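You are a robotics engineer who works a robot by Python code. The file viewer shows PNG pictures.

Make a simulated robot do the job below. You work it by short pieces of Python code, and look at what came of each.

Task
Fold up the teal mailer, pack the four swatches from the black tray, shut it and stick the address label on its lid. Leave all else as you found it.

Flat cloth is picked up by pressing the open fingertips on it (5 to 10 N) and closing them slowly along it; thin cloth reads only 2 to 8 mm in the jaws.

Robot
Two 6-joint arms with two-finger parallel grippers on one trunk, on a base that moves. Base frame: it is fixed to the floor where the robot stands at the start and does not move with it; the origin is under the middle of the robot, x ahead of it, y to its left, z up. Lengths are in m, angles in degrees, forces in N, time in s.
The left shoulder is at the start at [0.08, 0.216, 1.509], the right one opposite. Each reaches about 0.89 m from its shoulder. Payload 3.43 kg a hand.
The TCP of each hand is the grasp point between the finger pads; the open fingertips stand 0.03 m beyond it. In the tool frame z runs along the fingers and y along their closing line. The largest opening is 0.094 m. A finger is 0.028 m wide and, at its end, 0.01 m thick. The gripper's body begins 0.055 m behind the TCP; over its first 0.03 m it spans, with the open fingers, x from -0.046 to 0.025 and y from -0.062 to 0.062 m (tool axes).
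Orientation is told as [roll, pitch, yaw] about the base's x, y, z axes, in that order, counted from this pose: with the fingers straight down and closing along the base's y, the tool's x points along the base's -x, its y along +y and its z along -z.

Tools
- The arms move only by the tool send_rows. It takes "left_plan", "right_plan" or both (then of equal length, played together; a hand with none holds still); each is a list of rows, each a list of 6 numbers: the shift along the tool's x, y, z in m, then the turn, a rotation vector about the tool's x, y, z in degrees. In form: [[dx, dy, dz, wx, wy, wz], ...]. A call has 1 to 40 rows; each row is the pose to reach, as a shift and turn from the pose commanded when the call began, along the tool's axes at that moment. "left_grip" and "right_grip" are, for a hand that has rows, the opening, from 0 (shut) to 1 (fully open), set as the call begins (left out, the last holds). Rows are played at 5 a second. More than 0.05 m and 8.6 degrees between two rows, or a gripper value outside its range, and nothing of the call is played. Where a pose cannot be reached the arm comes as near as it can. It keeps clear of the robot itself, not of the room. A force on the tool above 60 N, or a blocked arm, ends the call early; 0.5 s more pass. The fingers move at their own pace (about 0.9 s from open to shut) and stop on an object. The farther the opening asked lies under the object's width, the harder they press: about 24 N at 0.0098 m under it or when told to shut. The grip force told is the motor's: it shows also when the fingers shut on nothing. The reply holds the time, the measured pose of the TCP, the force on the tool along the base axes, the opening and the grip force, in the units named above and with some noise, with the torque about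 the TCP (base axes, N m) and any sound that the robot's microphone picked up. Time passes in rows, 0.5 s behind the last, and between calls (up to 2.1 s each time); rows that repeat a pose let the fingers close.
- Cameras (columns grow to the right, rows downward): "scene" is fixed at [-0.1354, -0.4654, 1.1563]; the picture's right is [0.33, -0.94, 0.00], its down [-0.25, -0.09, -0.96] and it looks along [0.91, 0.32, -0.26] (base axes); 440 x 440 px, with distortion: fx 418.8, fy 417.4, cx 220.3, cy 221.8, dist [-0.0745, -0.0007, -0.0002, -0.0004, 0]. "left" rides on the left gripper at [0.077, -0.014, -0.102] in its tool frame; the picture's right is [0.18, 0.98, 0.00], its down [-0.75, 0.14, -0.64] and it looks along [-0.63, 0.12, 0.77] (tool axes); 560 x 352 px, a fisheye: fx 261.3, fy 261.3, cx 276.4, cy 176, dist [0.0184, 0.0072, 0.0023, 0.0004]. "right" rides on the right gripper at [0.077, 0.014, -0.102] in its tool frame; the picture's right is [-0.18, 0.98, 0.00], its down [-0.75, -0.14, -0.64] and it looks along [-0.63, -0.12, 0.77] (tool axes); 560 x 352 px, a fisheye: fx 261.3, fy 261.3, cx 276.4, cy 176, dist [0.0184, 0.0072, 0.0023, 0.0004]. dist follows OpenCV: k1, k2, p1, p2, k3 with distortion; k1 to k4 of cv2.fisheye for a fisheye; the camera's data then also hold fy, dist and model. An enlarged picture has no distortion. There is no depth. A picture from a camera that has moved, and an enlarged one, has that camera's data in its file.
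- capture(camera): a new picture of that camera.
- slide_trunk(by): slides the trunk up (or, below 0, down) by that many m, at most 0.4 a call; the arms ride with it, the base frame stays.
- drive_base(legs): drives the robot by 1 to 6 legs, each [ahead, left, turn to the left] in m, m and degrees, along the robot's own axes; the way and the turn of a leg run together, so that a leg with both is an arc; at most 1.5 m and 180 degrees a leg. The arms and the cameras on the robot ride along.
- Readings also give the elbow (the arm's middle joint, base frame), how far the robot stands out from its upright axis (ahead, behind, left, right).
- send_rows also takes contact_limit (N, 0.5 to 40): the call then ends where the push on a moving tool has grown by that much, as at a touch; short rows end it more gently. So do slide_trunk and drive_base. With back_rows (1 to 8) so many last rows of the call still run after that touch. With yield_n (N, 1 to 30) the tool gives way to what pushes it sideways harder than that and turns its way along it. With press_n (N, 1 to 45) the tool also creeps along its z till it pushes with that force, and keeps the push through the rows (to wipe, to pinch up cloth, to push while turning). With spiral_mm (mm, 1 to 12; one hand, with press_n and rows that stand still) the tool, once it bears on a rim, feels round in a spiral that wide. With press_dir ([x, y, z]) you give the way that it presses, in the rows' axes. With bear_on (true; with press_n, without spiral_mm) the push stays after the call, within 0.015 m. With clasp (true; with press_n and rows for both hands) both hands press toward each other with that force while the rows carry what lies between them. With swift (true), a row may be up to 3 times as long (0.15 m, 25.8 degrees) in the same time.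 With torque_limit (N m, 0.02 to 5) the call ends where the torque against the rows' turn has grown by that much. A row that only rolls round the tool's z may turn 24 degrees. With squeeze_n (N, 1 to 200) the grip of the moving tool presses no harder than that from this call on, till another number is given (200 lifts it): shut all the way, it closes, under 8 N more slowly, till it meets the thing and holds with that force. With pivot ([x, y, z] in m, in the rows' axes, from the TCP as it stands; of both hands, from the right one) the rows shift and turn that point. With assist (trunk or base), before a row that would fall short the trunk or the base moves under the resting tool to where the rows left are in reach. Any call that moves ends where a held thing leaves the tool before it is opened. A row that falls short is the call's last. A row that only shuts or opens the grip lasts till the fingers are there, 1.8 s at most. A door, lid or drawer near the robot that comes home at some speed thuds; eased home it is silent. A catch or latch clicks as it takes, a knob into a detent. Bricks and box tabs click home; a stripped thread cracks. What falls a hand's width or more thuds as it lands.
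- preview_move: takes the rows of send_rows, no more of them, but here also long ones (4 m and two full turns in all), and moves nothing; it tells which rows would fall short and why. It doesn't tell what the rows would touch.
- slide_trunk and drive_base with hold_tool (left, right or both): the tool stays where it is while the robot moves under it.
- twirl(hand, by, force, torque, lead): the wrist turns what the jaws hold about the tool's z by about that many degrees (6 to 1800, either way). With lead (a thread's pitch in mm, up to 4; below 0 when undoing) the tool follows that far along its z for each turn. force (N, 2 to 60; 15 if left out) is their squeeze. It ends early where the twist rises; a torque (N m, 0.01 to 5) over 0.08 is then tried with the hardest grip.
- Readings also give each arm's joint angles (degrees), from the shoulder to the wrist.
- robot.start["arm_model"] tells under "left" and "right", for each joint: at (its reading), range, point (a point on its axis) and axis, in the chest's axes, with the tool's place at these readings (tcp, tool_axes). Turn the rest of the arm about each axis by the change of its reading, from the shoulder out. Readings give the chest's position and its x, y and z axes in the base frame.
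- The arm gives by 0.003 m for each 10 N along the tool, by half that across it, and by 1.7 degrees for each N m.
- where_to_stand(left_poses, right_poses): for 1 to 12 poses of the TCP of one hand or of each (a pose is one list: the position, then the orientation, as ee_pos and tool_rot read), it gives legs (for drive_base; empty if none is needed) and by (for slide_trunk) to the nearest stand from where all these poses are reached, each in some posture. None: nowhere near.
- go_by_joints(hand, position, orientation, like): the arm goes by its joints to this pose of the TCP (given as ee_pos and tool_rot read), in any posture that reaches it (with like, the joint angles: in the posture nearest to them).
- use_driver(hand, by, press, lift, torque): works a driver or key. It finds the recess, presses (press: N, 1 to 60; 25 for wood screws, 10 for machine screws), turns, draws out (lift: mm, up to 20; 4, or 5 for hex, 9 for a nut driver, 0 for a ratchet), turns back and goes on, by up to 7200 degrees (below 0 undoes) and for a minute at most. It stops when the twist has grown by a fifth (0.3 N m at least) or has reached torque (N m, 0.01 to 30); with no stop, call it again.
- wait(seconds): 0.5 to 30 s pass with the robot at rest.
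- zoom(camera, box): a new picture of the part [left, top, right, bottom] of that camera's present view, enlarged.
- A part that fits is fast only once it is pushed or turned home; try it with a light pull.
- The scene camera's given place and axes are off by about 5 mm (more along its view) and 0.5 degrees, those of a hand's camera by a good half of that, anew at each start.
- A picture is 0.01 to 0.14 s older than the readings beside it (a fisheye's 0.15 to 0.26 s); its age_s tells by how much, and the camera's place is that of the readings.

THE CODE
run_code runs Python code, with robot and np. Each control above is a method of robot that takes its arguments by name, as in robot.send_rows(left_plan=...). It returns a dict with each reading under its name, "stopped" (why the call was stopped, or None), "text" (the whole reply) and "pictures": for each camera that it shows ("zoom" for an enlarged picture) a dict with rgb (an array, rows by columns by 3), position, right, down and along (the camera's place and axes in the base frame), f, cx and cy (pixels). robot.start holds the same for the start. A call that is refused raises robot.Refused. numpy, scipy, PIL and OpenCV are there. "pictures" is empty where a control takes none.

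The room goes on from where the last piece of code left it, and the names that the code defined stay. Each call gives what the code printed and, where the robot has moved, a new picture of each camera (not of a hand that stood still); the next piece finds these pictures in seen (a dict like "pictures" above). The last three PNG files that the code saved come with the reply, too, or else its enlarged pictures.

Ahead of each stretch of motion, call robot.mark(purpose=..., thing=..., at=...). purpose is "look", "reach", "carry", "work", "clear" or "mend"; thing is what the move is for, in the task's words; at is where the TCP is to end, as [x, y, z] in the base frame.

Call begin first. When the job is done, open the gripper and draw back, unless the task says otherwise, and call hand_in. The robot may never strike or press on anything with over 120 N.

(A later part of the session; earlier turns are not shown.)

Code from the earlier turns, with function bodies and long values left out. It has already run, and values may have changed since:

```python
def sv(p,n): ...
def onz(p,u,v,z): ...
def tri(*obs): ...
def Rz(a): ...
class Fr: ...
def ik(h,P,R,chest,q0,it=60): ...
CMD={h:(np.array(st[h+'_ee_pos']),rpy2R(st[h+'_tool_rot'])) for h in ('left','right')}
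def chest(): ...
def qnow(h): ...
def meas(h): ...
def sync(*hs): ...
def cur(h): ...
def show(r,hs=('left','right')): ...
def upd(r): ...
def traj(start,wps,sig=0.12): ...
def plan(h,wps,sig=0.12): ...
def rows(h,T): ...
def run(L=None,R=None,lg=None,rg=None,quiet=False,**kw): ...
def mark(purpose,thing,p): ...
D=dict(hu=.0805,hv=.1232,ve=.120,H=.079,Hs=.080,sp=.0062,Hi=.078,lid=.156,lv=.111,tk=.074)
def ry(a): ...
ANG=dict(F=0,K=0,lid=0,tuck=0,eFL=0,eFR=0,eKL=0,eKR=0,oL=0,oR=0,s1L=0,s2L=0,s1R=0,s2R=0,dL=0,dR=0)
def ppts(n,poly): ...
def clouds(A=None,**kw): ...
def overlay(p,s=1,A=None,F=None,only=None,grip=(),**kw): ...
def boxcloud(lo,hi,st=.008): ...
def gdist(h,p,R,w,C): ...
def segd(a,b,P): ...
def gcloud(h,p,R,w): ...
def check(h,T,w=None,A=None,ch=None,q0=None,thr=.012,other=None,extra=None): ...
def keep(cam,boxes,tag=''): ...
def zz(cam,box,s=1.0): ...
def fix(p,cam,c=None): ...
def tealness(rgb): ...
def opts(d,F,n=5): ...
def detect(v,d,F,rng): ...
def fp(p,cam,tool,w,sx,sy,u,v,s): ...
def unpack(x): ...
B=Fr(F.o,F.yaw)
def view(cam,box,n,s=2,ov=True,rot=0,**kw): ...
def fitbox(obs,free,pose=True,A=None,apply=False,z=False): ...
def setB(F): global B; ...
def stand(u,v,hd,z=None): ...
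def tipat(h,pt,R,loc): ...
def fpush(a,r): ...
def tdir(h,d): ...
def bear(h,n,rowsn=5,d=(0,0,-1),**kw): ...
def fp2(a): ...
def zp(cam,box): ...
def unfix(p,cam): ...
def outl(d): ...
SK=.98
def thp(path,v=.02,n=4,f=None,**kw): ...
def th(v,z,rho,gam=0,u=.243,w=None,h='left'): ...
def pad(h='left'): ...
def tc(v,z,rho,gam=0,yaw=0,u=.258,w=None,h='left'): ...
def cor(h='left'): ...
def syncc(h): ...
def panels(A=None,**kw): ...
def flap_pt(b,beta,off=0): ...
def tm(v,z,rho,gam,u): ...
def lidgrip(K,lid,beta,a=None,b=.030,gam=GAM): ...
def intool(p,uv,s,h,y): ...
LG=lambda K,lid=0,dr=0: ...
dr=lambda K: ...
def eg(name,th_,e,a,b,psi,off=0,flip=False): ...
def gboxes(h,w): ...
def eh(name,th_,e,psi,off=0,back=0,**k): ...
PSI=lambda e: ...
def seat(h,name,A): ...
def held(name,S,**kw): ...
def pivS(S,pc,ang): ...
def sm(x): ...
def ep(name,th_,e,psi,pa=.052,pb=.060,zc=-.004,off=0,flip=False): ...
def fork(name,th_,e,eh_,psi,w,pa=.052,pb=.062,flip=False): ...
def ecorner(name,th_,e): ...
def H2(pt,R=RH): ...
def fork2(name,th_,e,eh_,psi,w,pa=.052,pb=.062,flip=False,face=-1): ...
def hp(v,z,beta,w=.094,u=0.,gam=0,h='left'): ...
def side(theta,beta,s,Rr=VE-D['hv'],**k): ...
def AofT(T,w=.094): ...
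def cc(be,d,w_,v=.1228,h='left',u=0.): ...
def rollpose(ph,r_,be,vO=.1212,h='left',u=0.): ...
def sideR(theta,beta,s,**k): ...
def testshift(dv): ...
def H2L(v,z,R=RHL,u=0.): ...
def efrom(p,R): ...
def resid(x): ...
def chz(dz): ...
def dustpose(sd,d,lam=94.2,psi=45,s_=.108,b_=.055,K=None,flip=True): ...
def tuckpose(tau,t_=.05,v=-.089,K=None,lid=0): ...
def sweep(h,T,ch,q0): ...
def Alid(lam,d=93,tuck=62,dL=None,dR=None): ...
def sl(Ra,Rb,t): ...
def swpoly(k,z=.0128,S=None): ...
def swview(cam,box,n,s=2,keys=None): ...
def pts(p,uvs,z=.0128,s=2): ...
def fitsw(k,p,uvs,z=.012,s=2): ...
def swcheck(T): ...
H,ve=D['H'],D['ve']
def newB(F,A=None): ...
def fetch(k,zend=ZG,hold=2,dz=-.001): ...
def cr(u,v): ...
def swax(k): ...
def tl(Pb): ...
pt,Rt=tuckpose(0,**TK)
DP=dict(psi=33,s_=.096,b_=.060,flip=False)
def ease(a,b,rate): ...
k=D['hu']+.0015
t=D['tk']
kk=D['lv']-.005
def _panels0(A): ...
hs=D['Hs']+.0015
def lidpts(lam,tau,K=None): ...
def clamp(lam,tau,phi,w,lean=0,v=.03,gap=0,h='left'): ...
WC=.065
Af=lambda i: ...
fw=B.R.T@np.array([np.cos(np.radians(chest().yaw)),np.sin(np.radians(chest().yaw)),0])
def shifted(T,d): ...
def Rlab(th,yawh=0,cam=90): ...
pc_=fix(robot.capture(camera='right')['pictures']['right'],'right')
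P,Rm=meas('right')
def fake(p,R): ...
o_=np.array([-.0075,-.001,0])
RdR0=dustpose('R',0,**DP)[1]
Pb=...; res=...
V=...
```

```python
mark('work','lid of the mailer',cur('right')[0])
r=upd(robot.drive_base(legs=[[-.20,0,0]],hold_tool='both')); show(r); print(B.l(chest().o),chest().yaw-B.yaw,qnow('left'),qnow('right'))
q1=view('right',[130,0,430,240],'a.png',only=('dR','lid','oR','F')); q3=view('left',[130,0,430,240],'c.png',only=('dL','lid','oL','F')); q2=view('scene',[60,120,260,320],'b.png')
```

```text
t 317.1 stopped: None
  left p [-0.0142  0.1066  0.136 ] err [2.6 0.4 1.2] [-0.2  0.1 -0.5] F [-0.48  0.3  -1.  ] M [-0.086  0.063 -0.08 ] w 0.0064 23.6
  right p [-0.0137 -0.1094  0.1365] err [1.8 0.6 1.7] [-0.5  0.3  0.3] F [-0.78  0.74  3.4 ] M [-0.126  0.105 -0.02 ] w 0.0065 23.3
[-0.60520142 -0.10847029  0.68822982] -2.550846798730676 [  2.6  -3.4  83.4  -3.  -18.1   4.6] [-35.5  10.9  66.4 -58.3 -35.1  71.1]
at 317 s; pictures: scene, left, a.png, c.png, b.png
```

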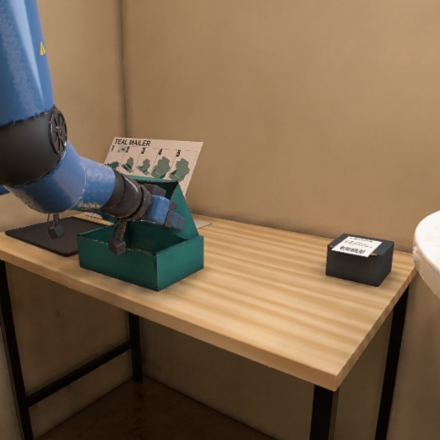

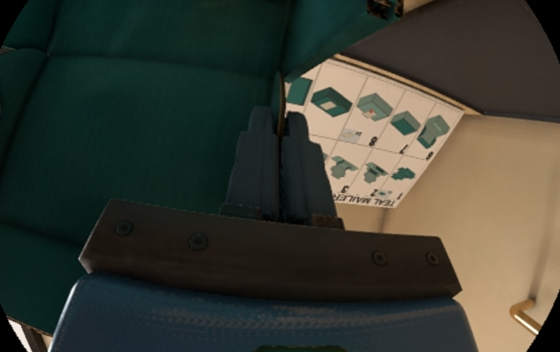

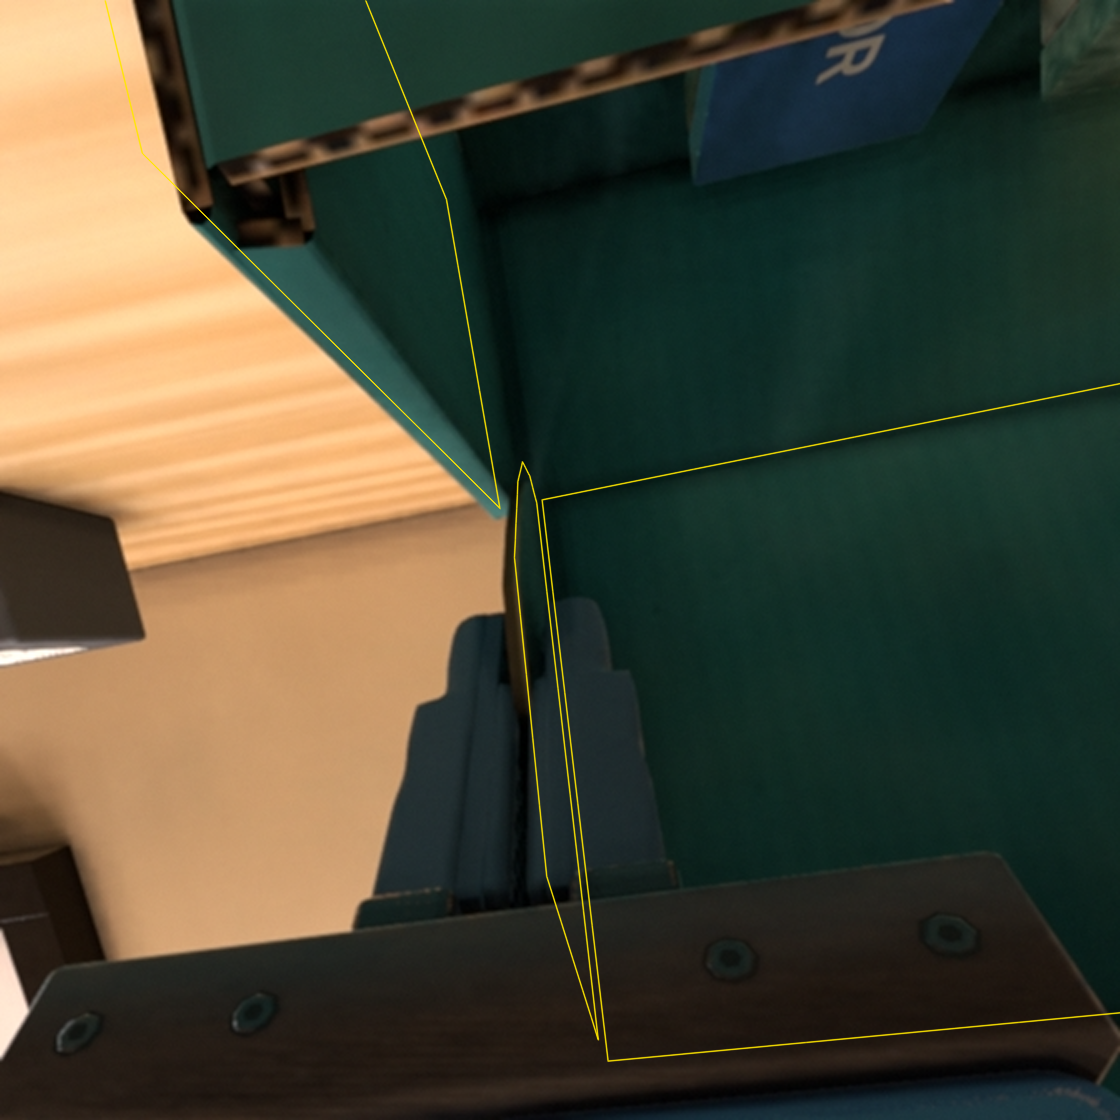

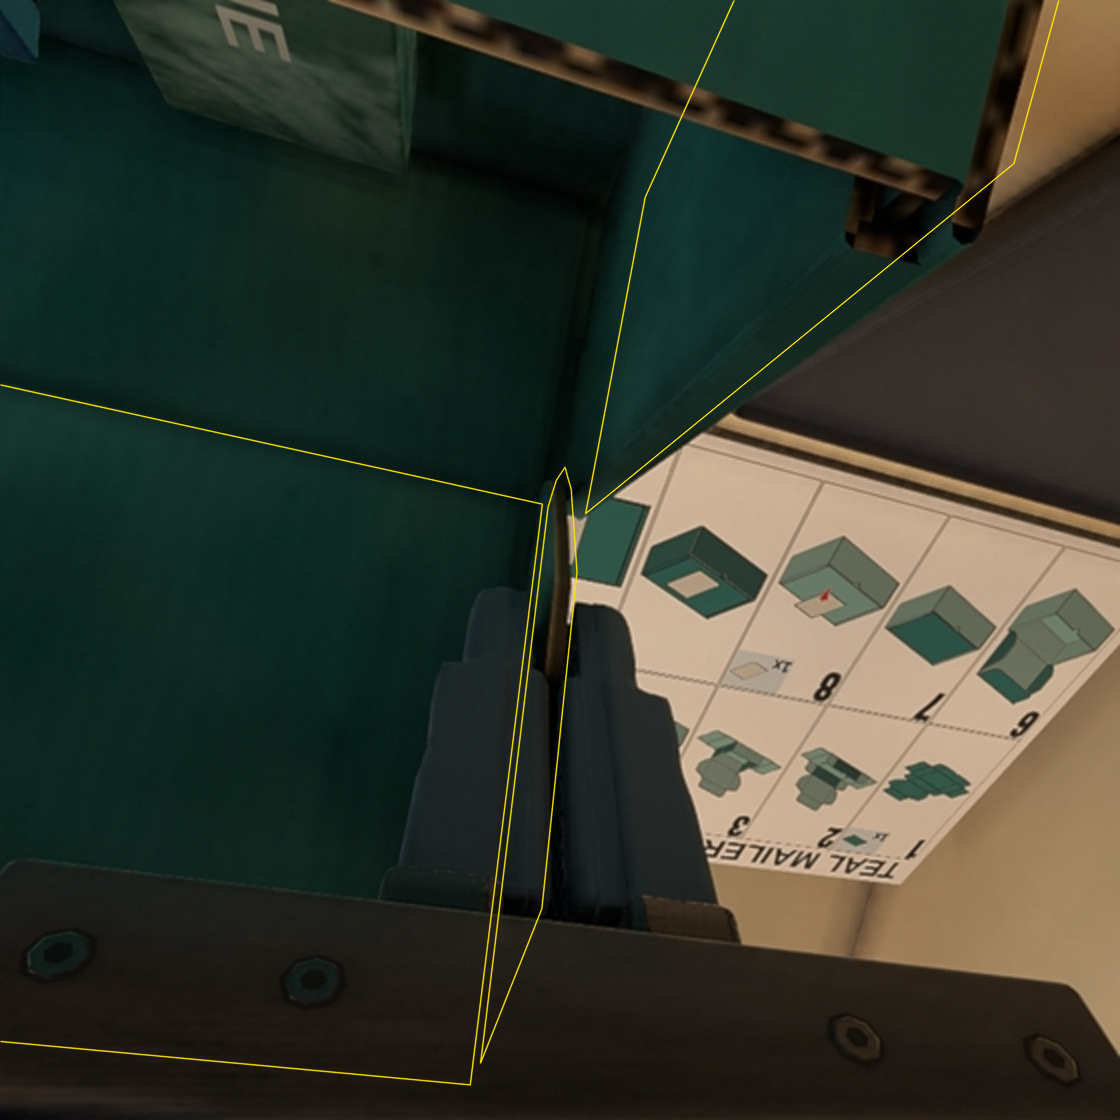

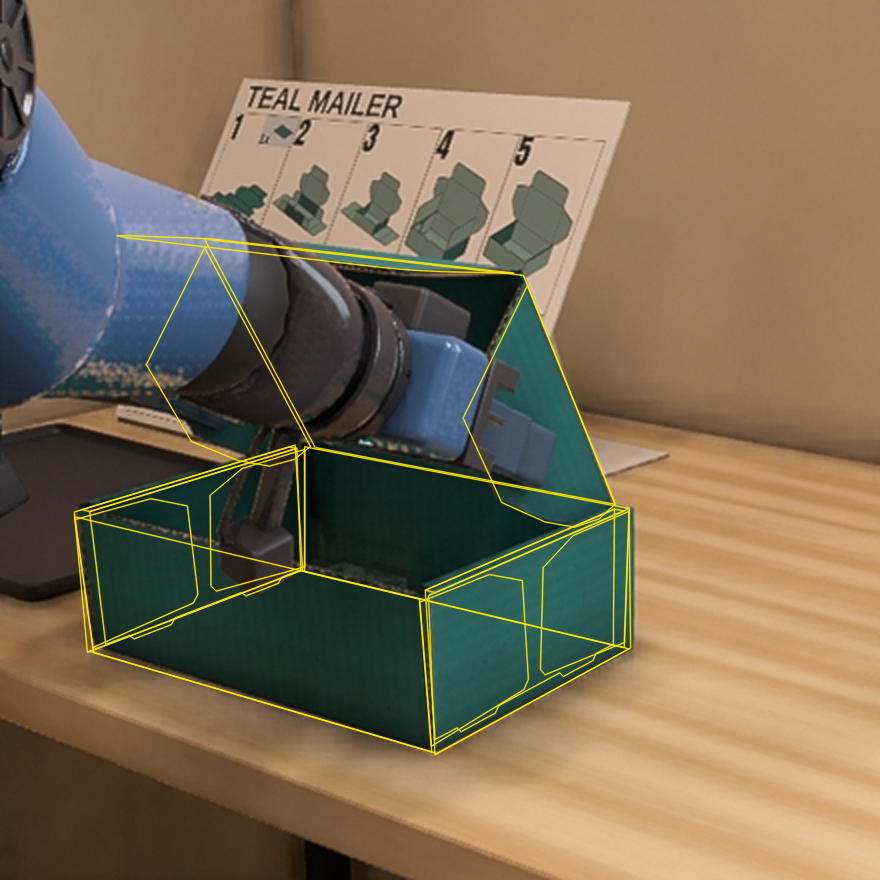

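```python
for h in CMD: CMD[h]=(CMD[h][0]+B.R@[.0022,.0005,.0005],CMD[h][1])
newB(Fr(B.w([.001,-.0008,0]),B.yaw))
SR=seat('right','dR',ANG)
pc,Rc=clamp(51,53,0,WC,12,gap=.002)[:2]; pc=pc+[.002,0,0]
p0,R0_=cur('left'); ax=R0_[:,2]
TL=[(p0,R0_)]*2+traj((p0,R0_),[(p0-.068*ax+[0,.008,0],R0_,.13),((-.085,.17,.195),sl(R0_,Rc,.25),.16,39),((-.065,.17,.24),sl(R0_,Rc,.62),.16,39),((-.045,.11,.249),sl(R0_,Rc,.9),.16,39),(pc+[0,.018,.011],Rc,.12,39),(pc,Rc,.05)])
ls=[61]*9+ease(61,51,12); ls=ls+[51]*(len(TL)-len(ls))
TR=[held('dR',SR,lid=180-l-ANG['K']) for l in ls]
Af=lambda i:Alid(ls[i],dL=89 if i>1 else 92,dR=92,tuck=52)
check('left',TL,w=WC,A=Af,thr=.025,other=('right',*TR[-1],.007)); check('right',TR,w=.0065,A=Af,thr=.012)
pv=robot.preview_move(left_plan=rows('left',TL),right_plan=rows('right',TR))['text']; print(pv)
```

```text
left 24 rows; ik err 0.0001 qmin [  -2.  -14.   83.   -5. -109.  -83.] qmax [ 24.  22. 107.  32. -18.   7.] maxstep 19.0
   near: tuck/tip-1 3@23, lid/tip+1 5@23, tuck/tip+1 6@23, tuck/boss 10@0, dL/tip-1 25@6
right 24 rows; ik err 0.0001 qmin [-37.  11.  55. -93. -35.  73.] qmax [-35.  12.  66. -59. -33. 107.] maxstep 8.0
   near: dR/fin+1 3@0, dR/tip+1 3@10, dR/tip-1 4@0, dR/fin-1 4@11, tuck/boss 10@11
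every row is in reach
at 317 s; pictures: scene
```

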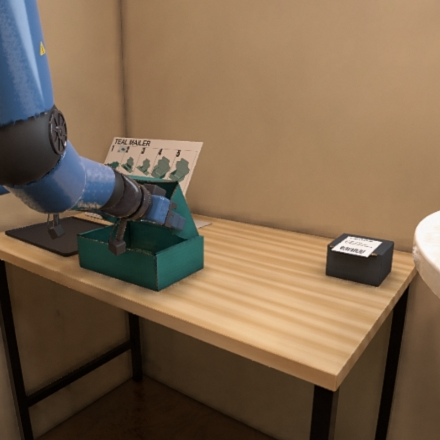

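```python
pc,Rc=clamp(51,53,0,WC,0,gap=.002,v=.045)[:2]; pc=pc+[.002,0,0]; print(pc)
TL=[(p0,R0_)]*2+traj((p0,R0_),[(p0-.068*ax+[0,.008,0],R0_,.13),((-.085,.17,.195),sl(R0_,Rc,.25),.16,39),((-.065,.175,.24),sl(R0_,Rc,.62),.16,39),((-.045,.11,.249),sl(R0_,Rc,.9),.16,39),(pc+[0,.018,.011],Rc,.12,39),(pc,Rc,.05)])
ls=[61]*9+ease(61,51,12); ls=ls+[51]*(len(TL)-len(ls)); TR=[held('dR',SR,lid=180-l-ANG['K']) for l in ls]
check('left',TL,w=WC,A=Af,thr=.02,other=('right',*TR[-1],.007))
pv=robot.preview_move(left_plan=rows('left',TL),right_plan=rows('right',TR))['text']; print(pv)
if 'every row' in pv:
    mark('reach','lid and tuck flap of the mailer',pc); r=run(L=TL,R=TR,lg=WC/.094); ANG.update(lid=180-51-ANG['K'],dL=89)
    q1=view('right',[130,0,560,330],'a.png',only=('dR','lid','oR','F','dL')); q3=view('left',[100,0,460,260],'c.png',only=('dL','lid','oL','F','tuck')); q2=view('scene',[60,120,260,320],'b.png')
```

```text
[-0.03915917  0.0585      0.22999443]
left 23 rows; ik err 0.0001 qmin [  -3.  -14.   83.   -5. -111.  -86.] qmax [ 22.  22. 108.  27. -18.   7.] maxstep 17.0
   near: tuck/tip-1 2@22, lid/tip+1 5@22, tuck/tip+1 6@22, tuck/boss 10@0
every row is in reach
t 322.9 stopped: None
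  left p [-0.038  0.058  0.229] err [ 1.2 -0.5 -1. ] [-0.1 -0.1 -0.3] F [ 0.43 -0.11  0.7 ] M [-0.008 -0.012  0.   ] w 0.0654 0.1
  right p [-0.0231 -0.1078  0.1187] err [-0.4  0.9  1.2] [-1.   0.2  0.1] F [0.  0.  3.3] M [-0.199 -0.117 -0.02 ] w 0.0065 23.9
  >> left joints allow a turn about the tool's z of: [80.0, -250.0]
  >> right joints allow a turn about the tool's z of: [60.0, -270.0]
at 323 s; pictures: scene, right, left, a.png, c.png, b.png
```

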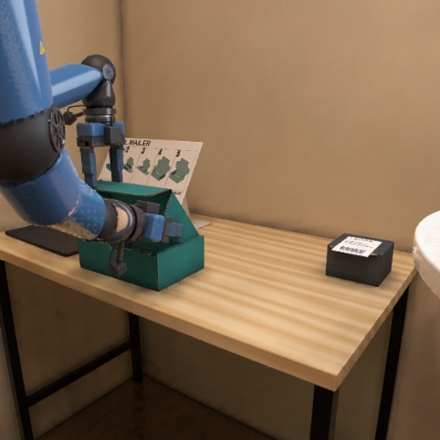

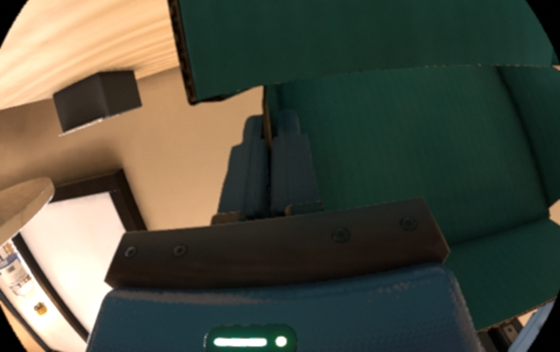

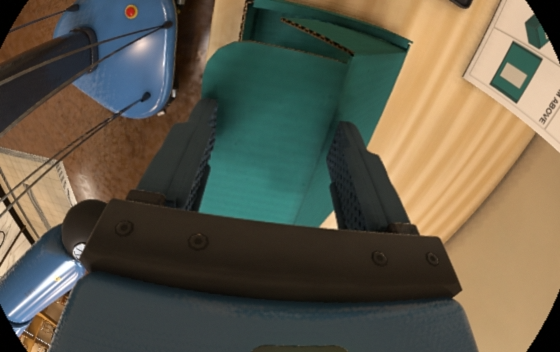

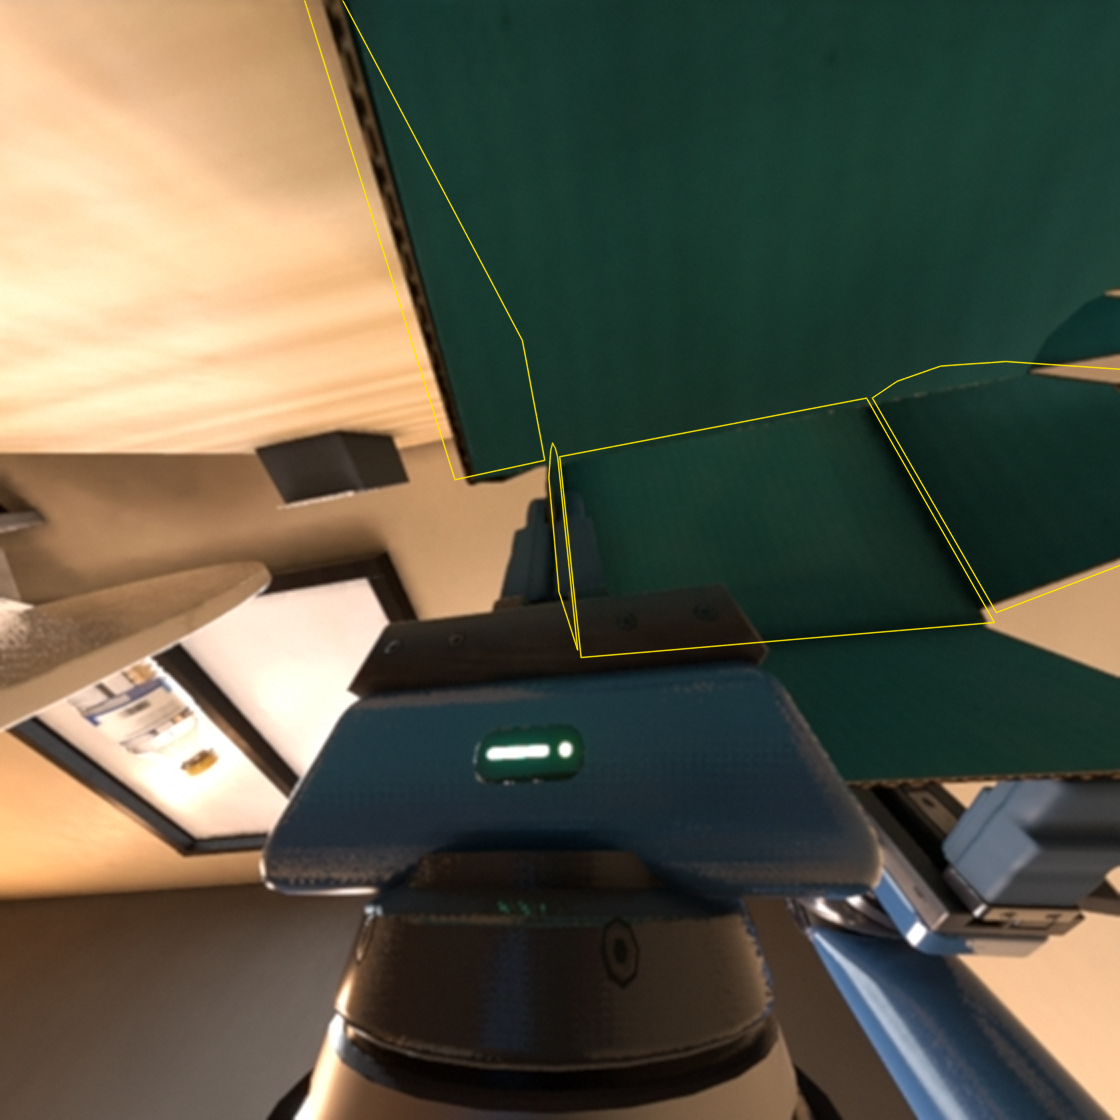

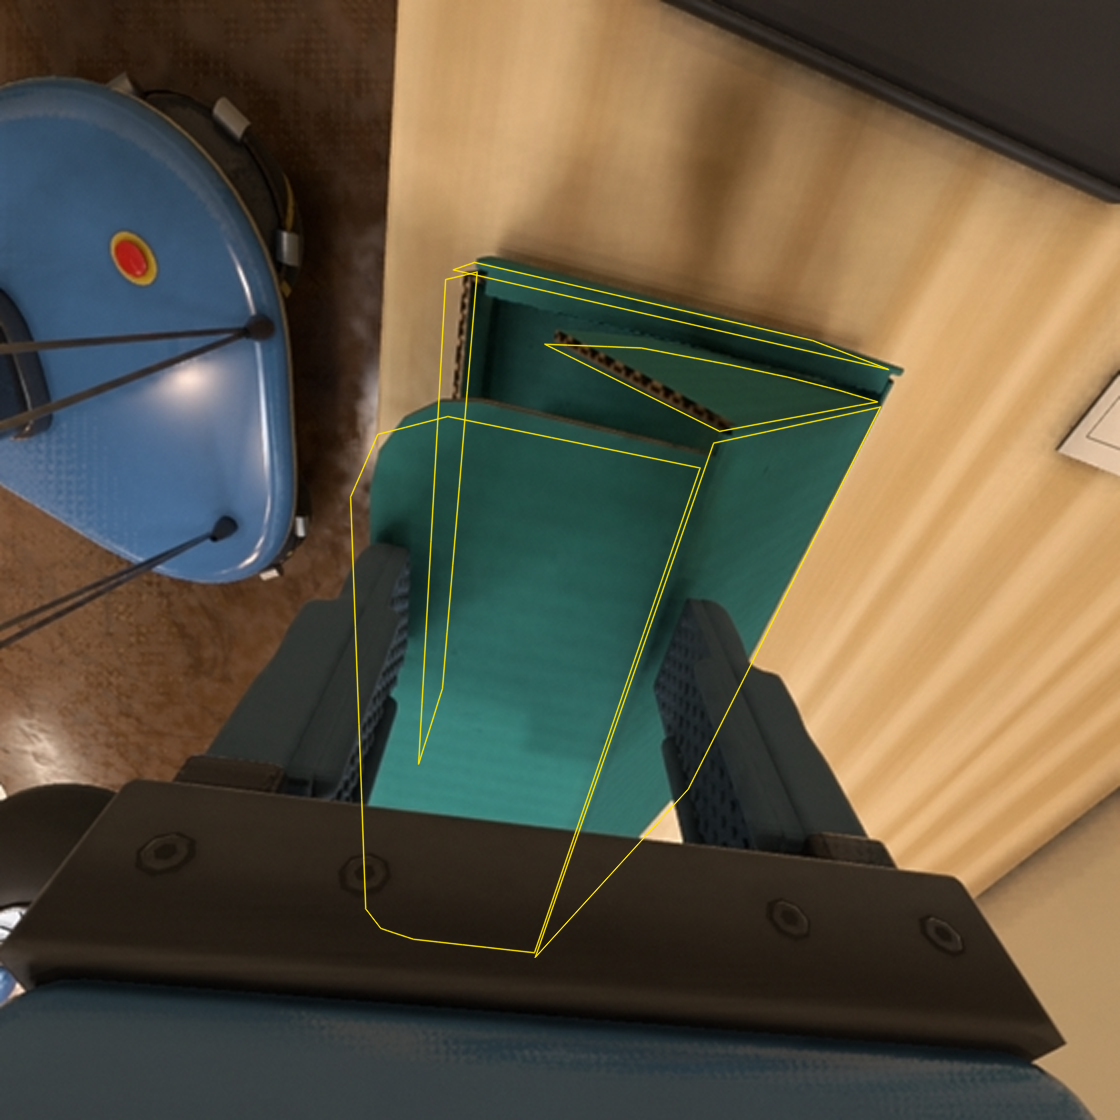

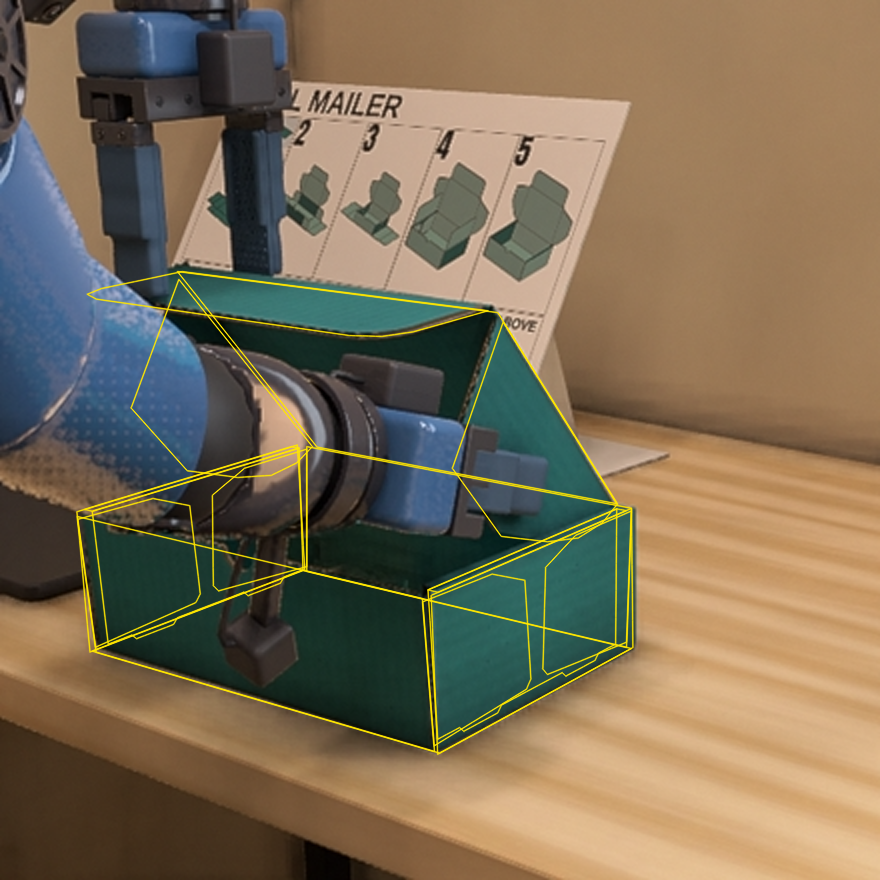

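```python
p0,R0_=cur('right'); ax=R0_[:,2]; Rp=Rlab(14,0,-90); pp=np.array([-.085,-.265,.15])
TR=[(p0,R0_)]*2+traj((p0,R0_),[(p0-.07*ax+[0,-.004,0],R0_,.12),((-.105,-.17,.148),sl(R0_,Rp,.3),.16,39),(pp,Rp,.16,39)])
q=check('right',TR,w=.028,A=dict(ANG,dR=89),thr=.02,other=('left',*cur('left'),WC)); print(q.round())
pv=robot.preview_move(right_plan=rows('right',TR))['text']; print(pv)
if 'every row' in pv:
    mark('clear','right dust flap of the mailer',pp); r=run(R=TR,rg=.028/.094); ANG['dR']=89; show(r,('left',))
    q1=view('right',[0,0,560,250],'a.png'); q3=view('left',[150,0,450,200],'c.png',only=('dL','lid','oL','F','tuck')); q2=view('scene',[60,140,220,300],'b.png')
```

```text
right 19 rows; ik err 0.1046 qmin [-42. -11.  54. -98. -39.  97.] qmax [-16.  12.  85. -81. -13. 172.] maxstep 9.0
   near: tuck/boss 10@0, dR/fin-1 11@0, dR/tip-1 11@0, dR/tip+1 13@5, dR/fin+1 15@3, sR/tip-1 15@0, oR/tip-1 15@0, iR/tip-1 17@0
[-16. -11.  85. -98. -13. 172.]
right hand would fall short: row 18, 19 (row 18: joint 6 at its end (1 is at the shoulder); short by 0.01 m and 6.0 degrees; another posture of the arm reaches the last pose; with assist the robot looks for a place from which the rows are in reach)
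at 323 s; pictures: scene
```

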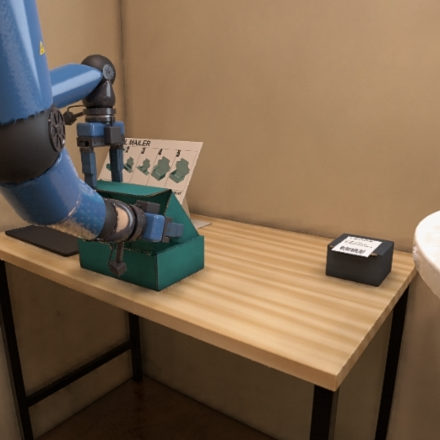

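```python
Rp=Rlab(18,0,-45); pp=np.array([-.095,-.25,.155])
TR=[(p0,R0_)]*2+traj((p0,R0_),[(p0-.07*ax+[0,-.004,0],R0_,.12),((-.105,-.17,.148),sl(R0_,Rp,.35),.16,39),(pp,Rp,.16,39)])
q=check('right',TR,w=.028,A=dict(ANG,dR=89),thr=.02,other=('left',*cur('left'),WC)); print(q.round())
pv=robot.preview_move(right_plan=rows('right',TR))['text']; print(pv)
if 'every row' in pv:
    mark('clear','right dust flap of the mailer',pp); r=run(R=TR,rg=.028/.094); ANG['dR']=89; show(r,('left',))
    q1=view('right',[280,0,560,250],'a.png'); q3=view('left',[150,0,450,200],'c.png',only=('dL','lid','oL','F','tuck')); q2=view('scene',[60,140,220,300],'b.png')
```

```text
right 13 rows; ik err 0.0001 qmin [-42. -13.  54. -93. -39.  97.] qmax [-20.  12.  89. -72. -17. 122.] maxstep 6.0
   near: tuck/boss 10@0, dR/fin-1 11@0, dR/tip-1 11@0, dR/tip+1 11@5, dR/fin+1 15@3, sR/tip-1 15@0, oR/tip-1 15@0, iR/tip-1 17@0
[-20. -13.  89. -72. -17. 122.]
every row is in reach
t 326.3 stopped: None
  right p [-0.0941 -0.2512  0.1588] err [ 0.9 -1.2  3.8] [-0.2  0.4  0.3] F [-0.12  0.08 -0.3 ] M [ 0.    0.   -0.03] w 0.0276 0.0
  >> right joints allow a turn about the tool's z of: [50.0, -290.0]
t 326.3 stopped: None
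  left p [-0.0377  0.058   0.2292] err [ 1.5 -0.5 -0.8] [-0.2 -0.2 -0.3] F [ 0.16 -0.27  1.5 ] M [-0.017 -0.014  0.01 ] w 0.0655 0.3
  >> right joints allow a turn about the tool's z of: [50.0, -290.0]
at 326 s; pictures: scene, right, a.png, c.png, b.png
```

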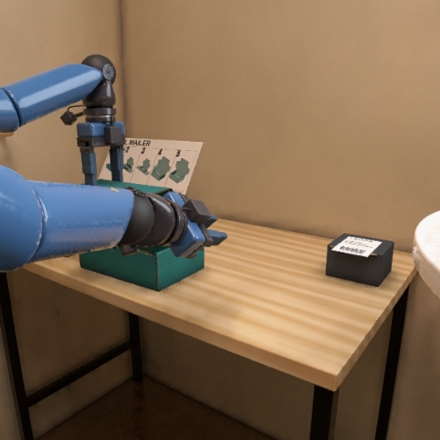

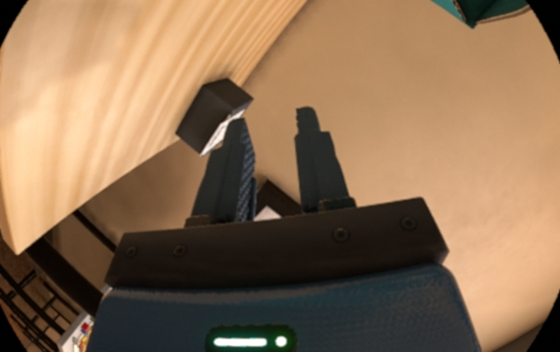

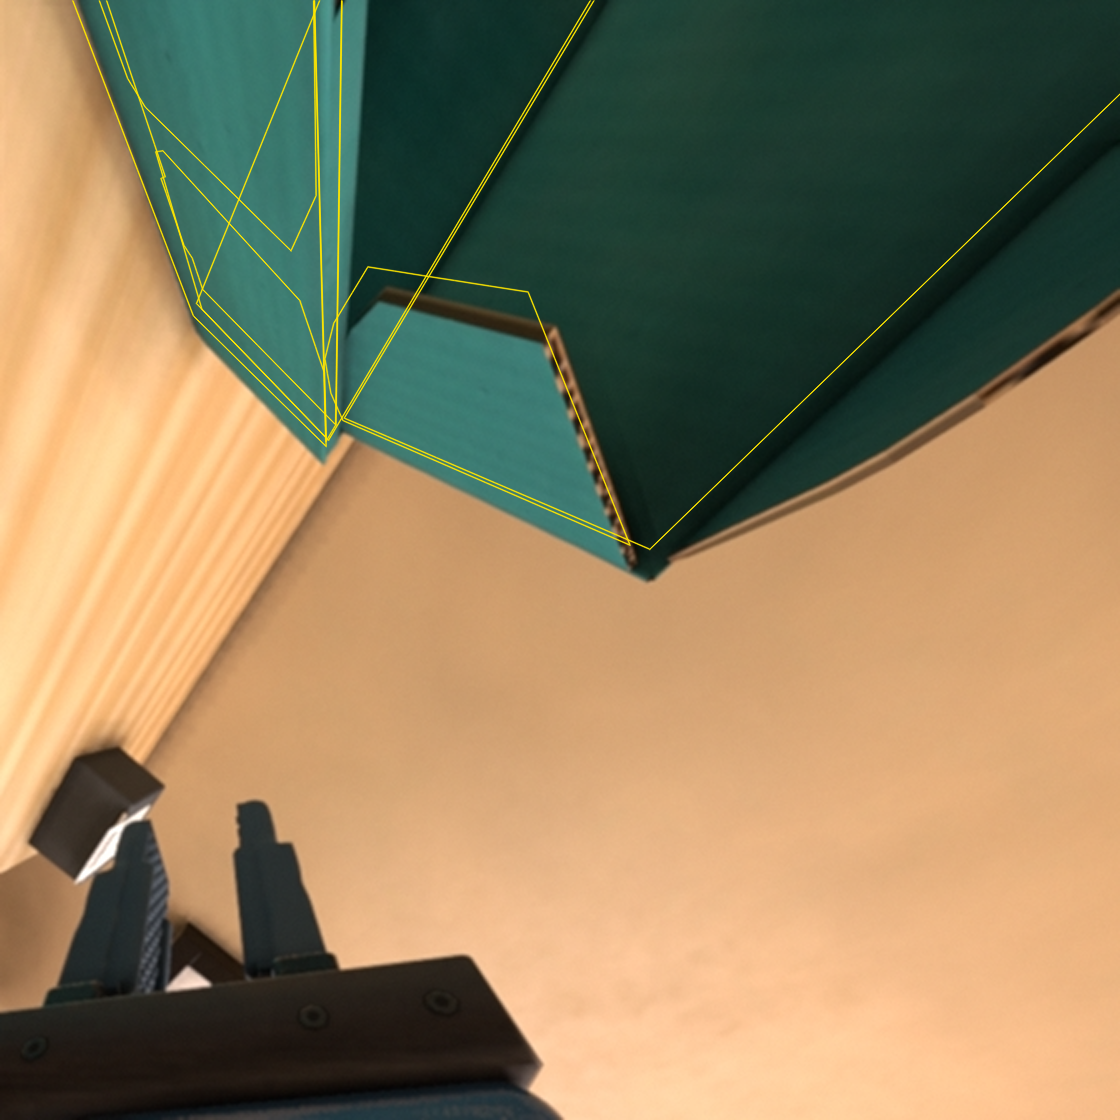

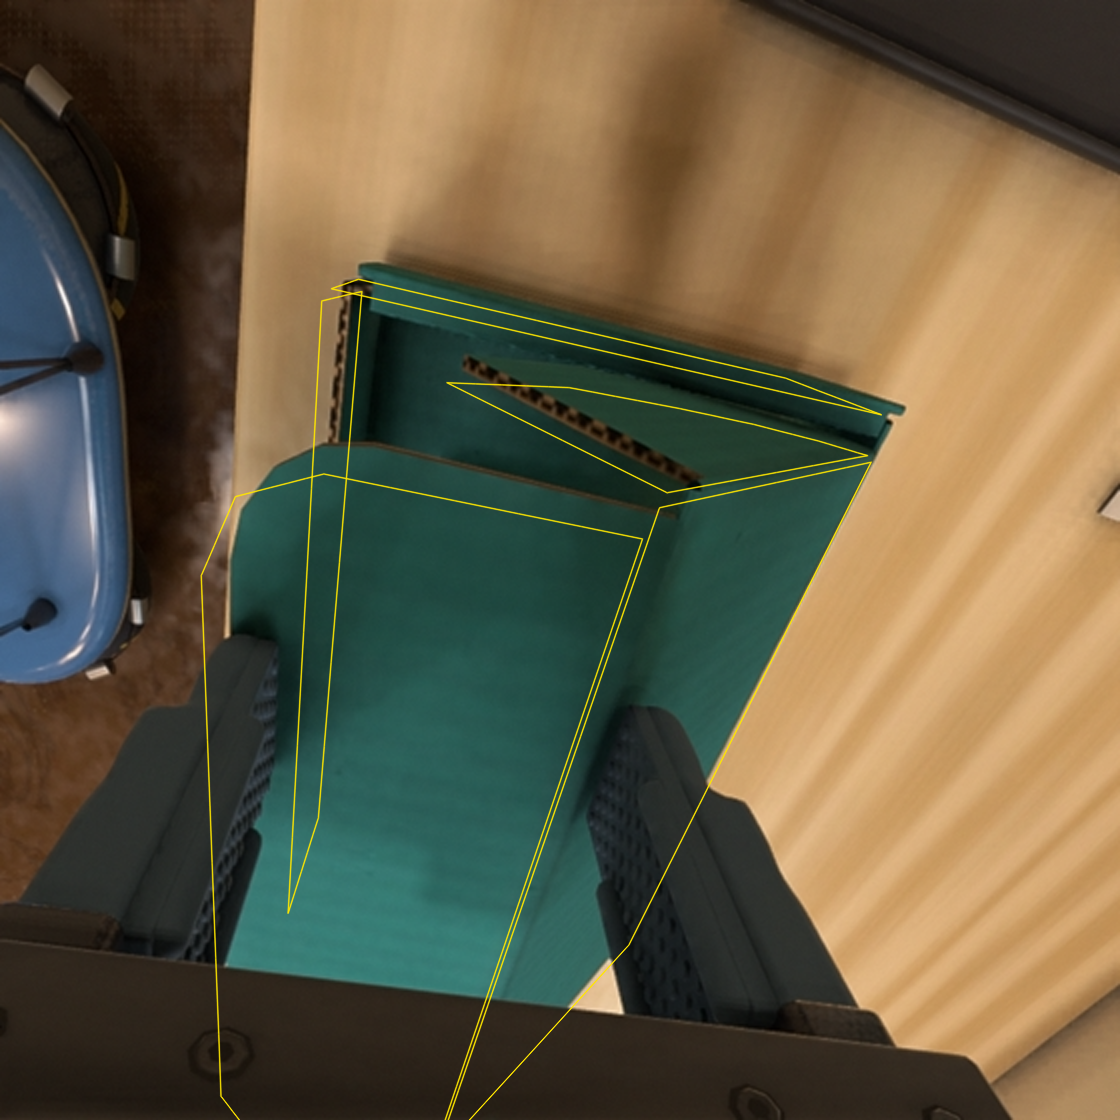

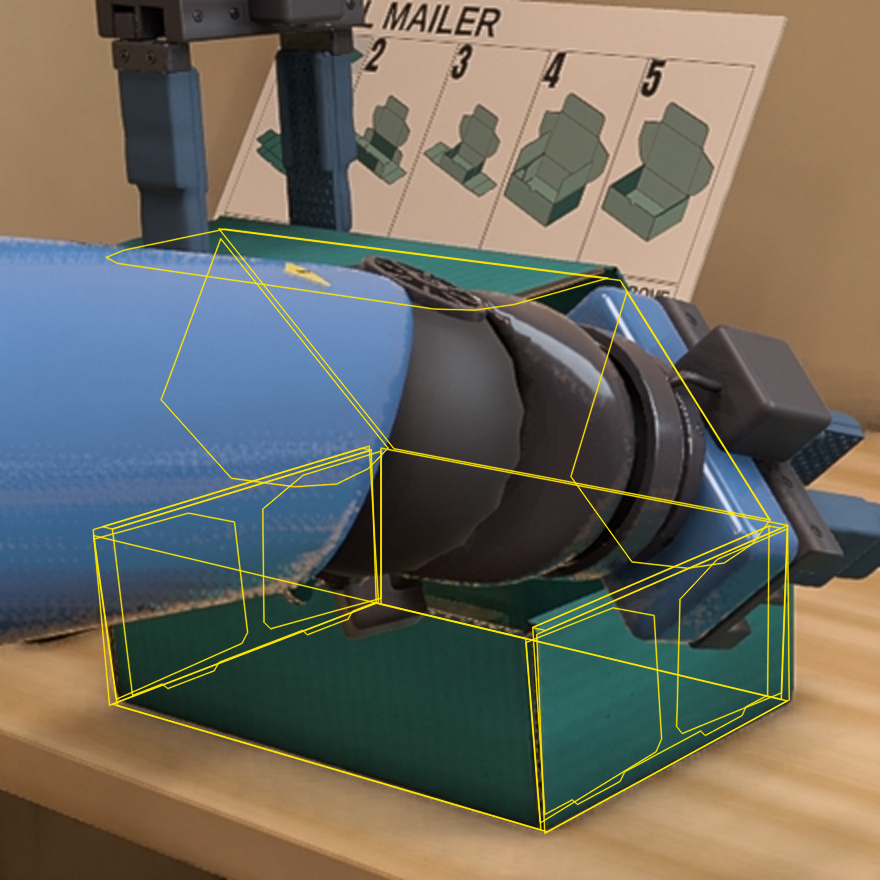

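```python
sync('right')
obs=[(q3,2,'oL',(-k,hs,-.0015),(360,264)),(q3,2,'oL',(k,hs,-.0015),(906,408)),(q3,2,'F',(-H,ve),(348,283)),(q3,2,'F',((-H,.1),(-H,0)),(334,430)),
(q3,2,'dL',(.125*SK,.0705*SK),(465,363)),(q3,2,'dL',(.151*SK,0),(700,484)),(q3,2,'tuck',(0,kk,-.0015),(680,517)),(q3,2,'tuck',((t,.05,-.0015),(t,-.05,-.0015)),(230,590)),
(q1,2,'oR',(k,0,-.0015),(194,322)),(q1,2,'oR',(k,-hs,-.0015),(323,463)),(q1,2,'dR',(.125*SK,-.0705*SK),(551,335)),(q1,2,'dR',(.069*SK,-.0705*SK),(383,294)),(q1,2,'lid',(D['lid'],-D['lv'],-.0015),(650,581)),
(q2,2,'F',(0,-ve),(545,831)),(q2,2,'F',(-H,-ve),(531,633)),(q2,2,'oR',(k,0,-.0015),(794,700)),(q2,2,'F',(0,ve),(114,700))]
F_,A_=fitbox(obs,['F','K','lid','tuck']); print(180-A_['K']-A_['lid'])
sv(overlay(q3,2,A=A_,F=F_,only=('dL','lid','oL','F','tuck')),'c.png')
```

```text
shift [4.4 2.2] yaw -0.48 {'F': np.float64(88.1), 'K': np.float64(91.3), 'lid': np.float64(34.3), 'tuck': np.float64(62.3)} res [-2.1  1.4  0.  -0.2 -0.3  1.7  0.8 -2.6  1.6  1.3  1.1  1.   3.4  0.3  0.4 -0.2  1.6 -2.3  0.5 -2.4  0.6 -2.7  0.3 -3.9 -1.7 -2.4 -1.1 -0.2 -0.4 -1.3  3.3
  0.1]
54.45323891081984
at 326 s; pictures: c.png
```

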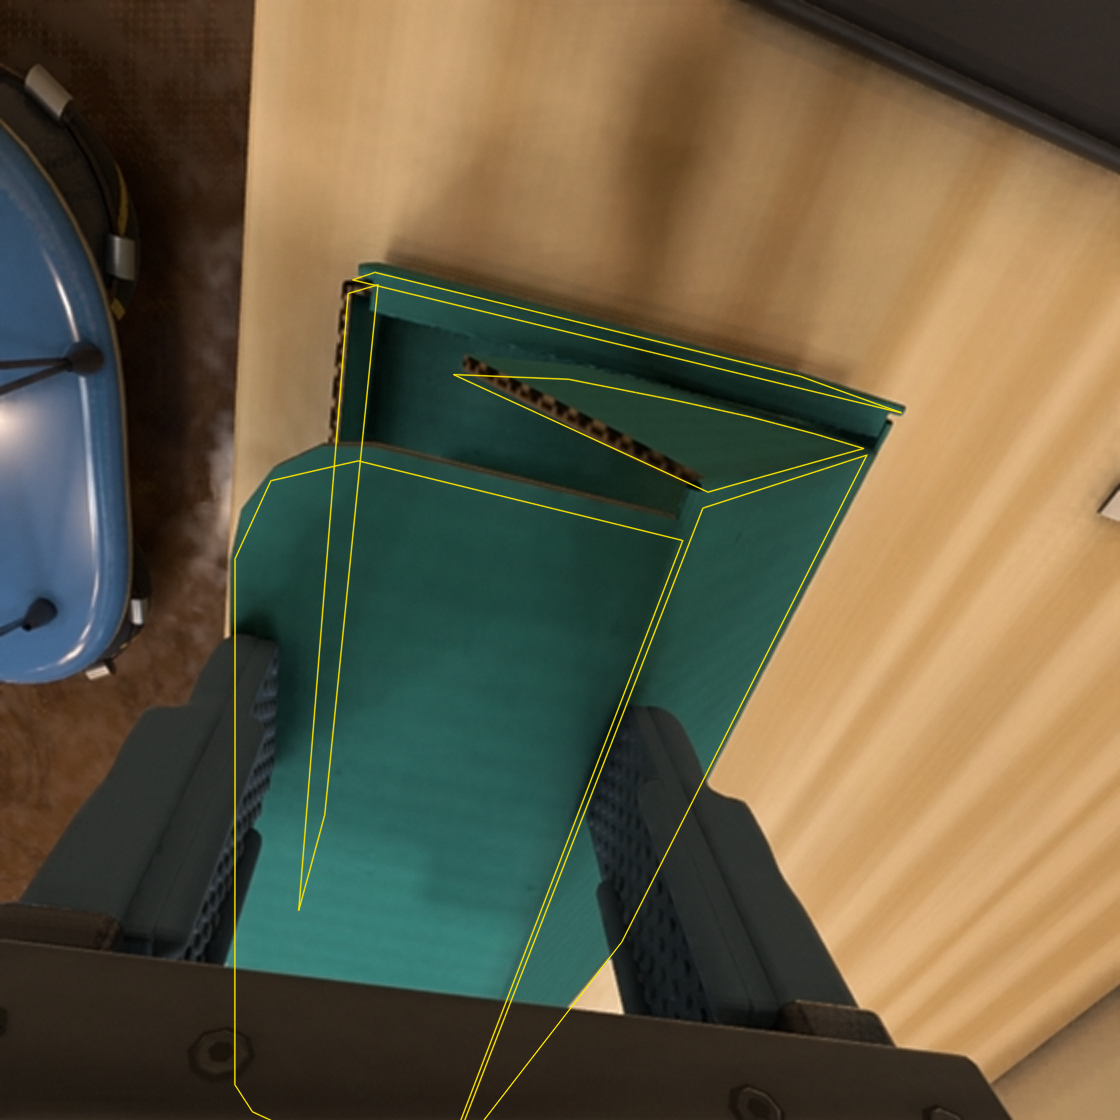

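```python
newB(Fr(B.w([.004,.0008,0]),B.yaw-.4)); ANG.update(K=88,F=88); ANG['lid']=180-52.5-88
p0,R0_=cur('left'); vv=p0[1]-.0135
ss=[(50.5,63,0),(48,76,0),(45,90,0),(42,102,2),(38,108,5),(34,110,8)]
wp=[]
for s in ss:
    p,R_,a,t_,tip,N=clamp(*s,.0654,0,v=vv); p[1]=p0[1]; print(s,p.round(4),'a %.3f t %.3f'%(a,t_),'tip',tip[[0,2]].round(4)); wp.append((p,R_,.04))
print(p0)
T=plan('left',wp); print(len(T))
mark('work','tuck flap of the mailer',T[-1][0]); r=run(L=T); ANG.update(lid=180-34-88,tuck=110)
q1=view('right',[330,0,560,150],'a.png'); q3=view('left',[130,0,450,200],'c.png',only=('dL','lid','oL','F','tuck')); q2=view('scene',[60,140,220,300],'b.png')
```

```text
(50.5, 63, 0) [-0.0386  0.0574  0.2175] a 0.014 t 0.055 tip [-0.0893  0.1835]
(48, 76, 0) [-0.0331  0.0574  0.2023] a 0.029 t 0.048 tip [-0.0883  0.1603]
(45, 90, 0) [-0.028   0.0574  0.1881] a 0.043 t 0.043 tip [-0.0819  0.1369]
(42, 102, 2) [-0.0258  0.0574  0.1763] a 0.053 t 0.043 tip [-0.0727  0.1188]
(38, 108, 5) [-0.0279  0.0574  0.1661] a 0.058 t 0.043 tip [-0.0682  0.1048]
(34, 110, 8) [-0.0316  0.0574  0.1579] a 0.060 t 0.042 tip [-0.0673  0.0936]
[-0.04356094  0.05739729  0.22999443]
12
t 329.2 stopped: None
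  left p [-0.0324  0.0565  0.1607] err [-0.8 -0.9  2.8] [ 0.1  0.1 -0.6] F [-3.82  0.95  5.3 ] M [ 0.021 -0.046 -0.02 ] w 0.0661 1.5
  >> left joints allow a turn about the tool's z of: [80.0, -250.0]
at 329 s; pictures: scene, left, a.png, c.png, b.png
```

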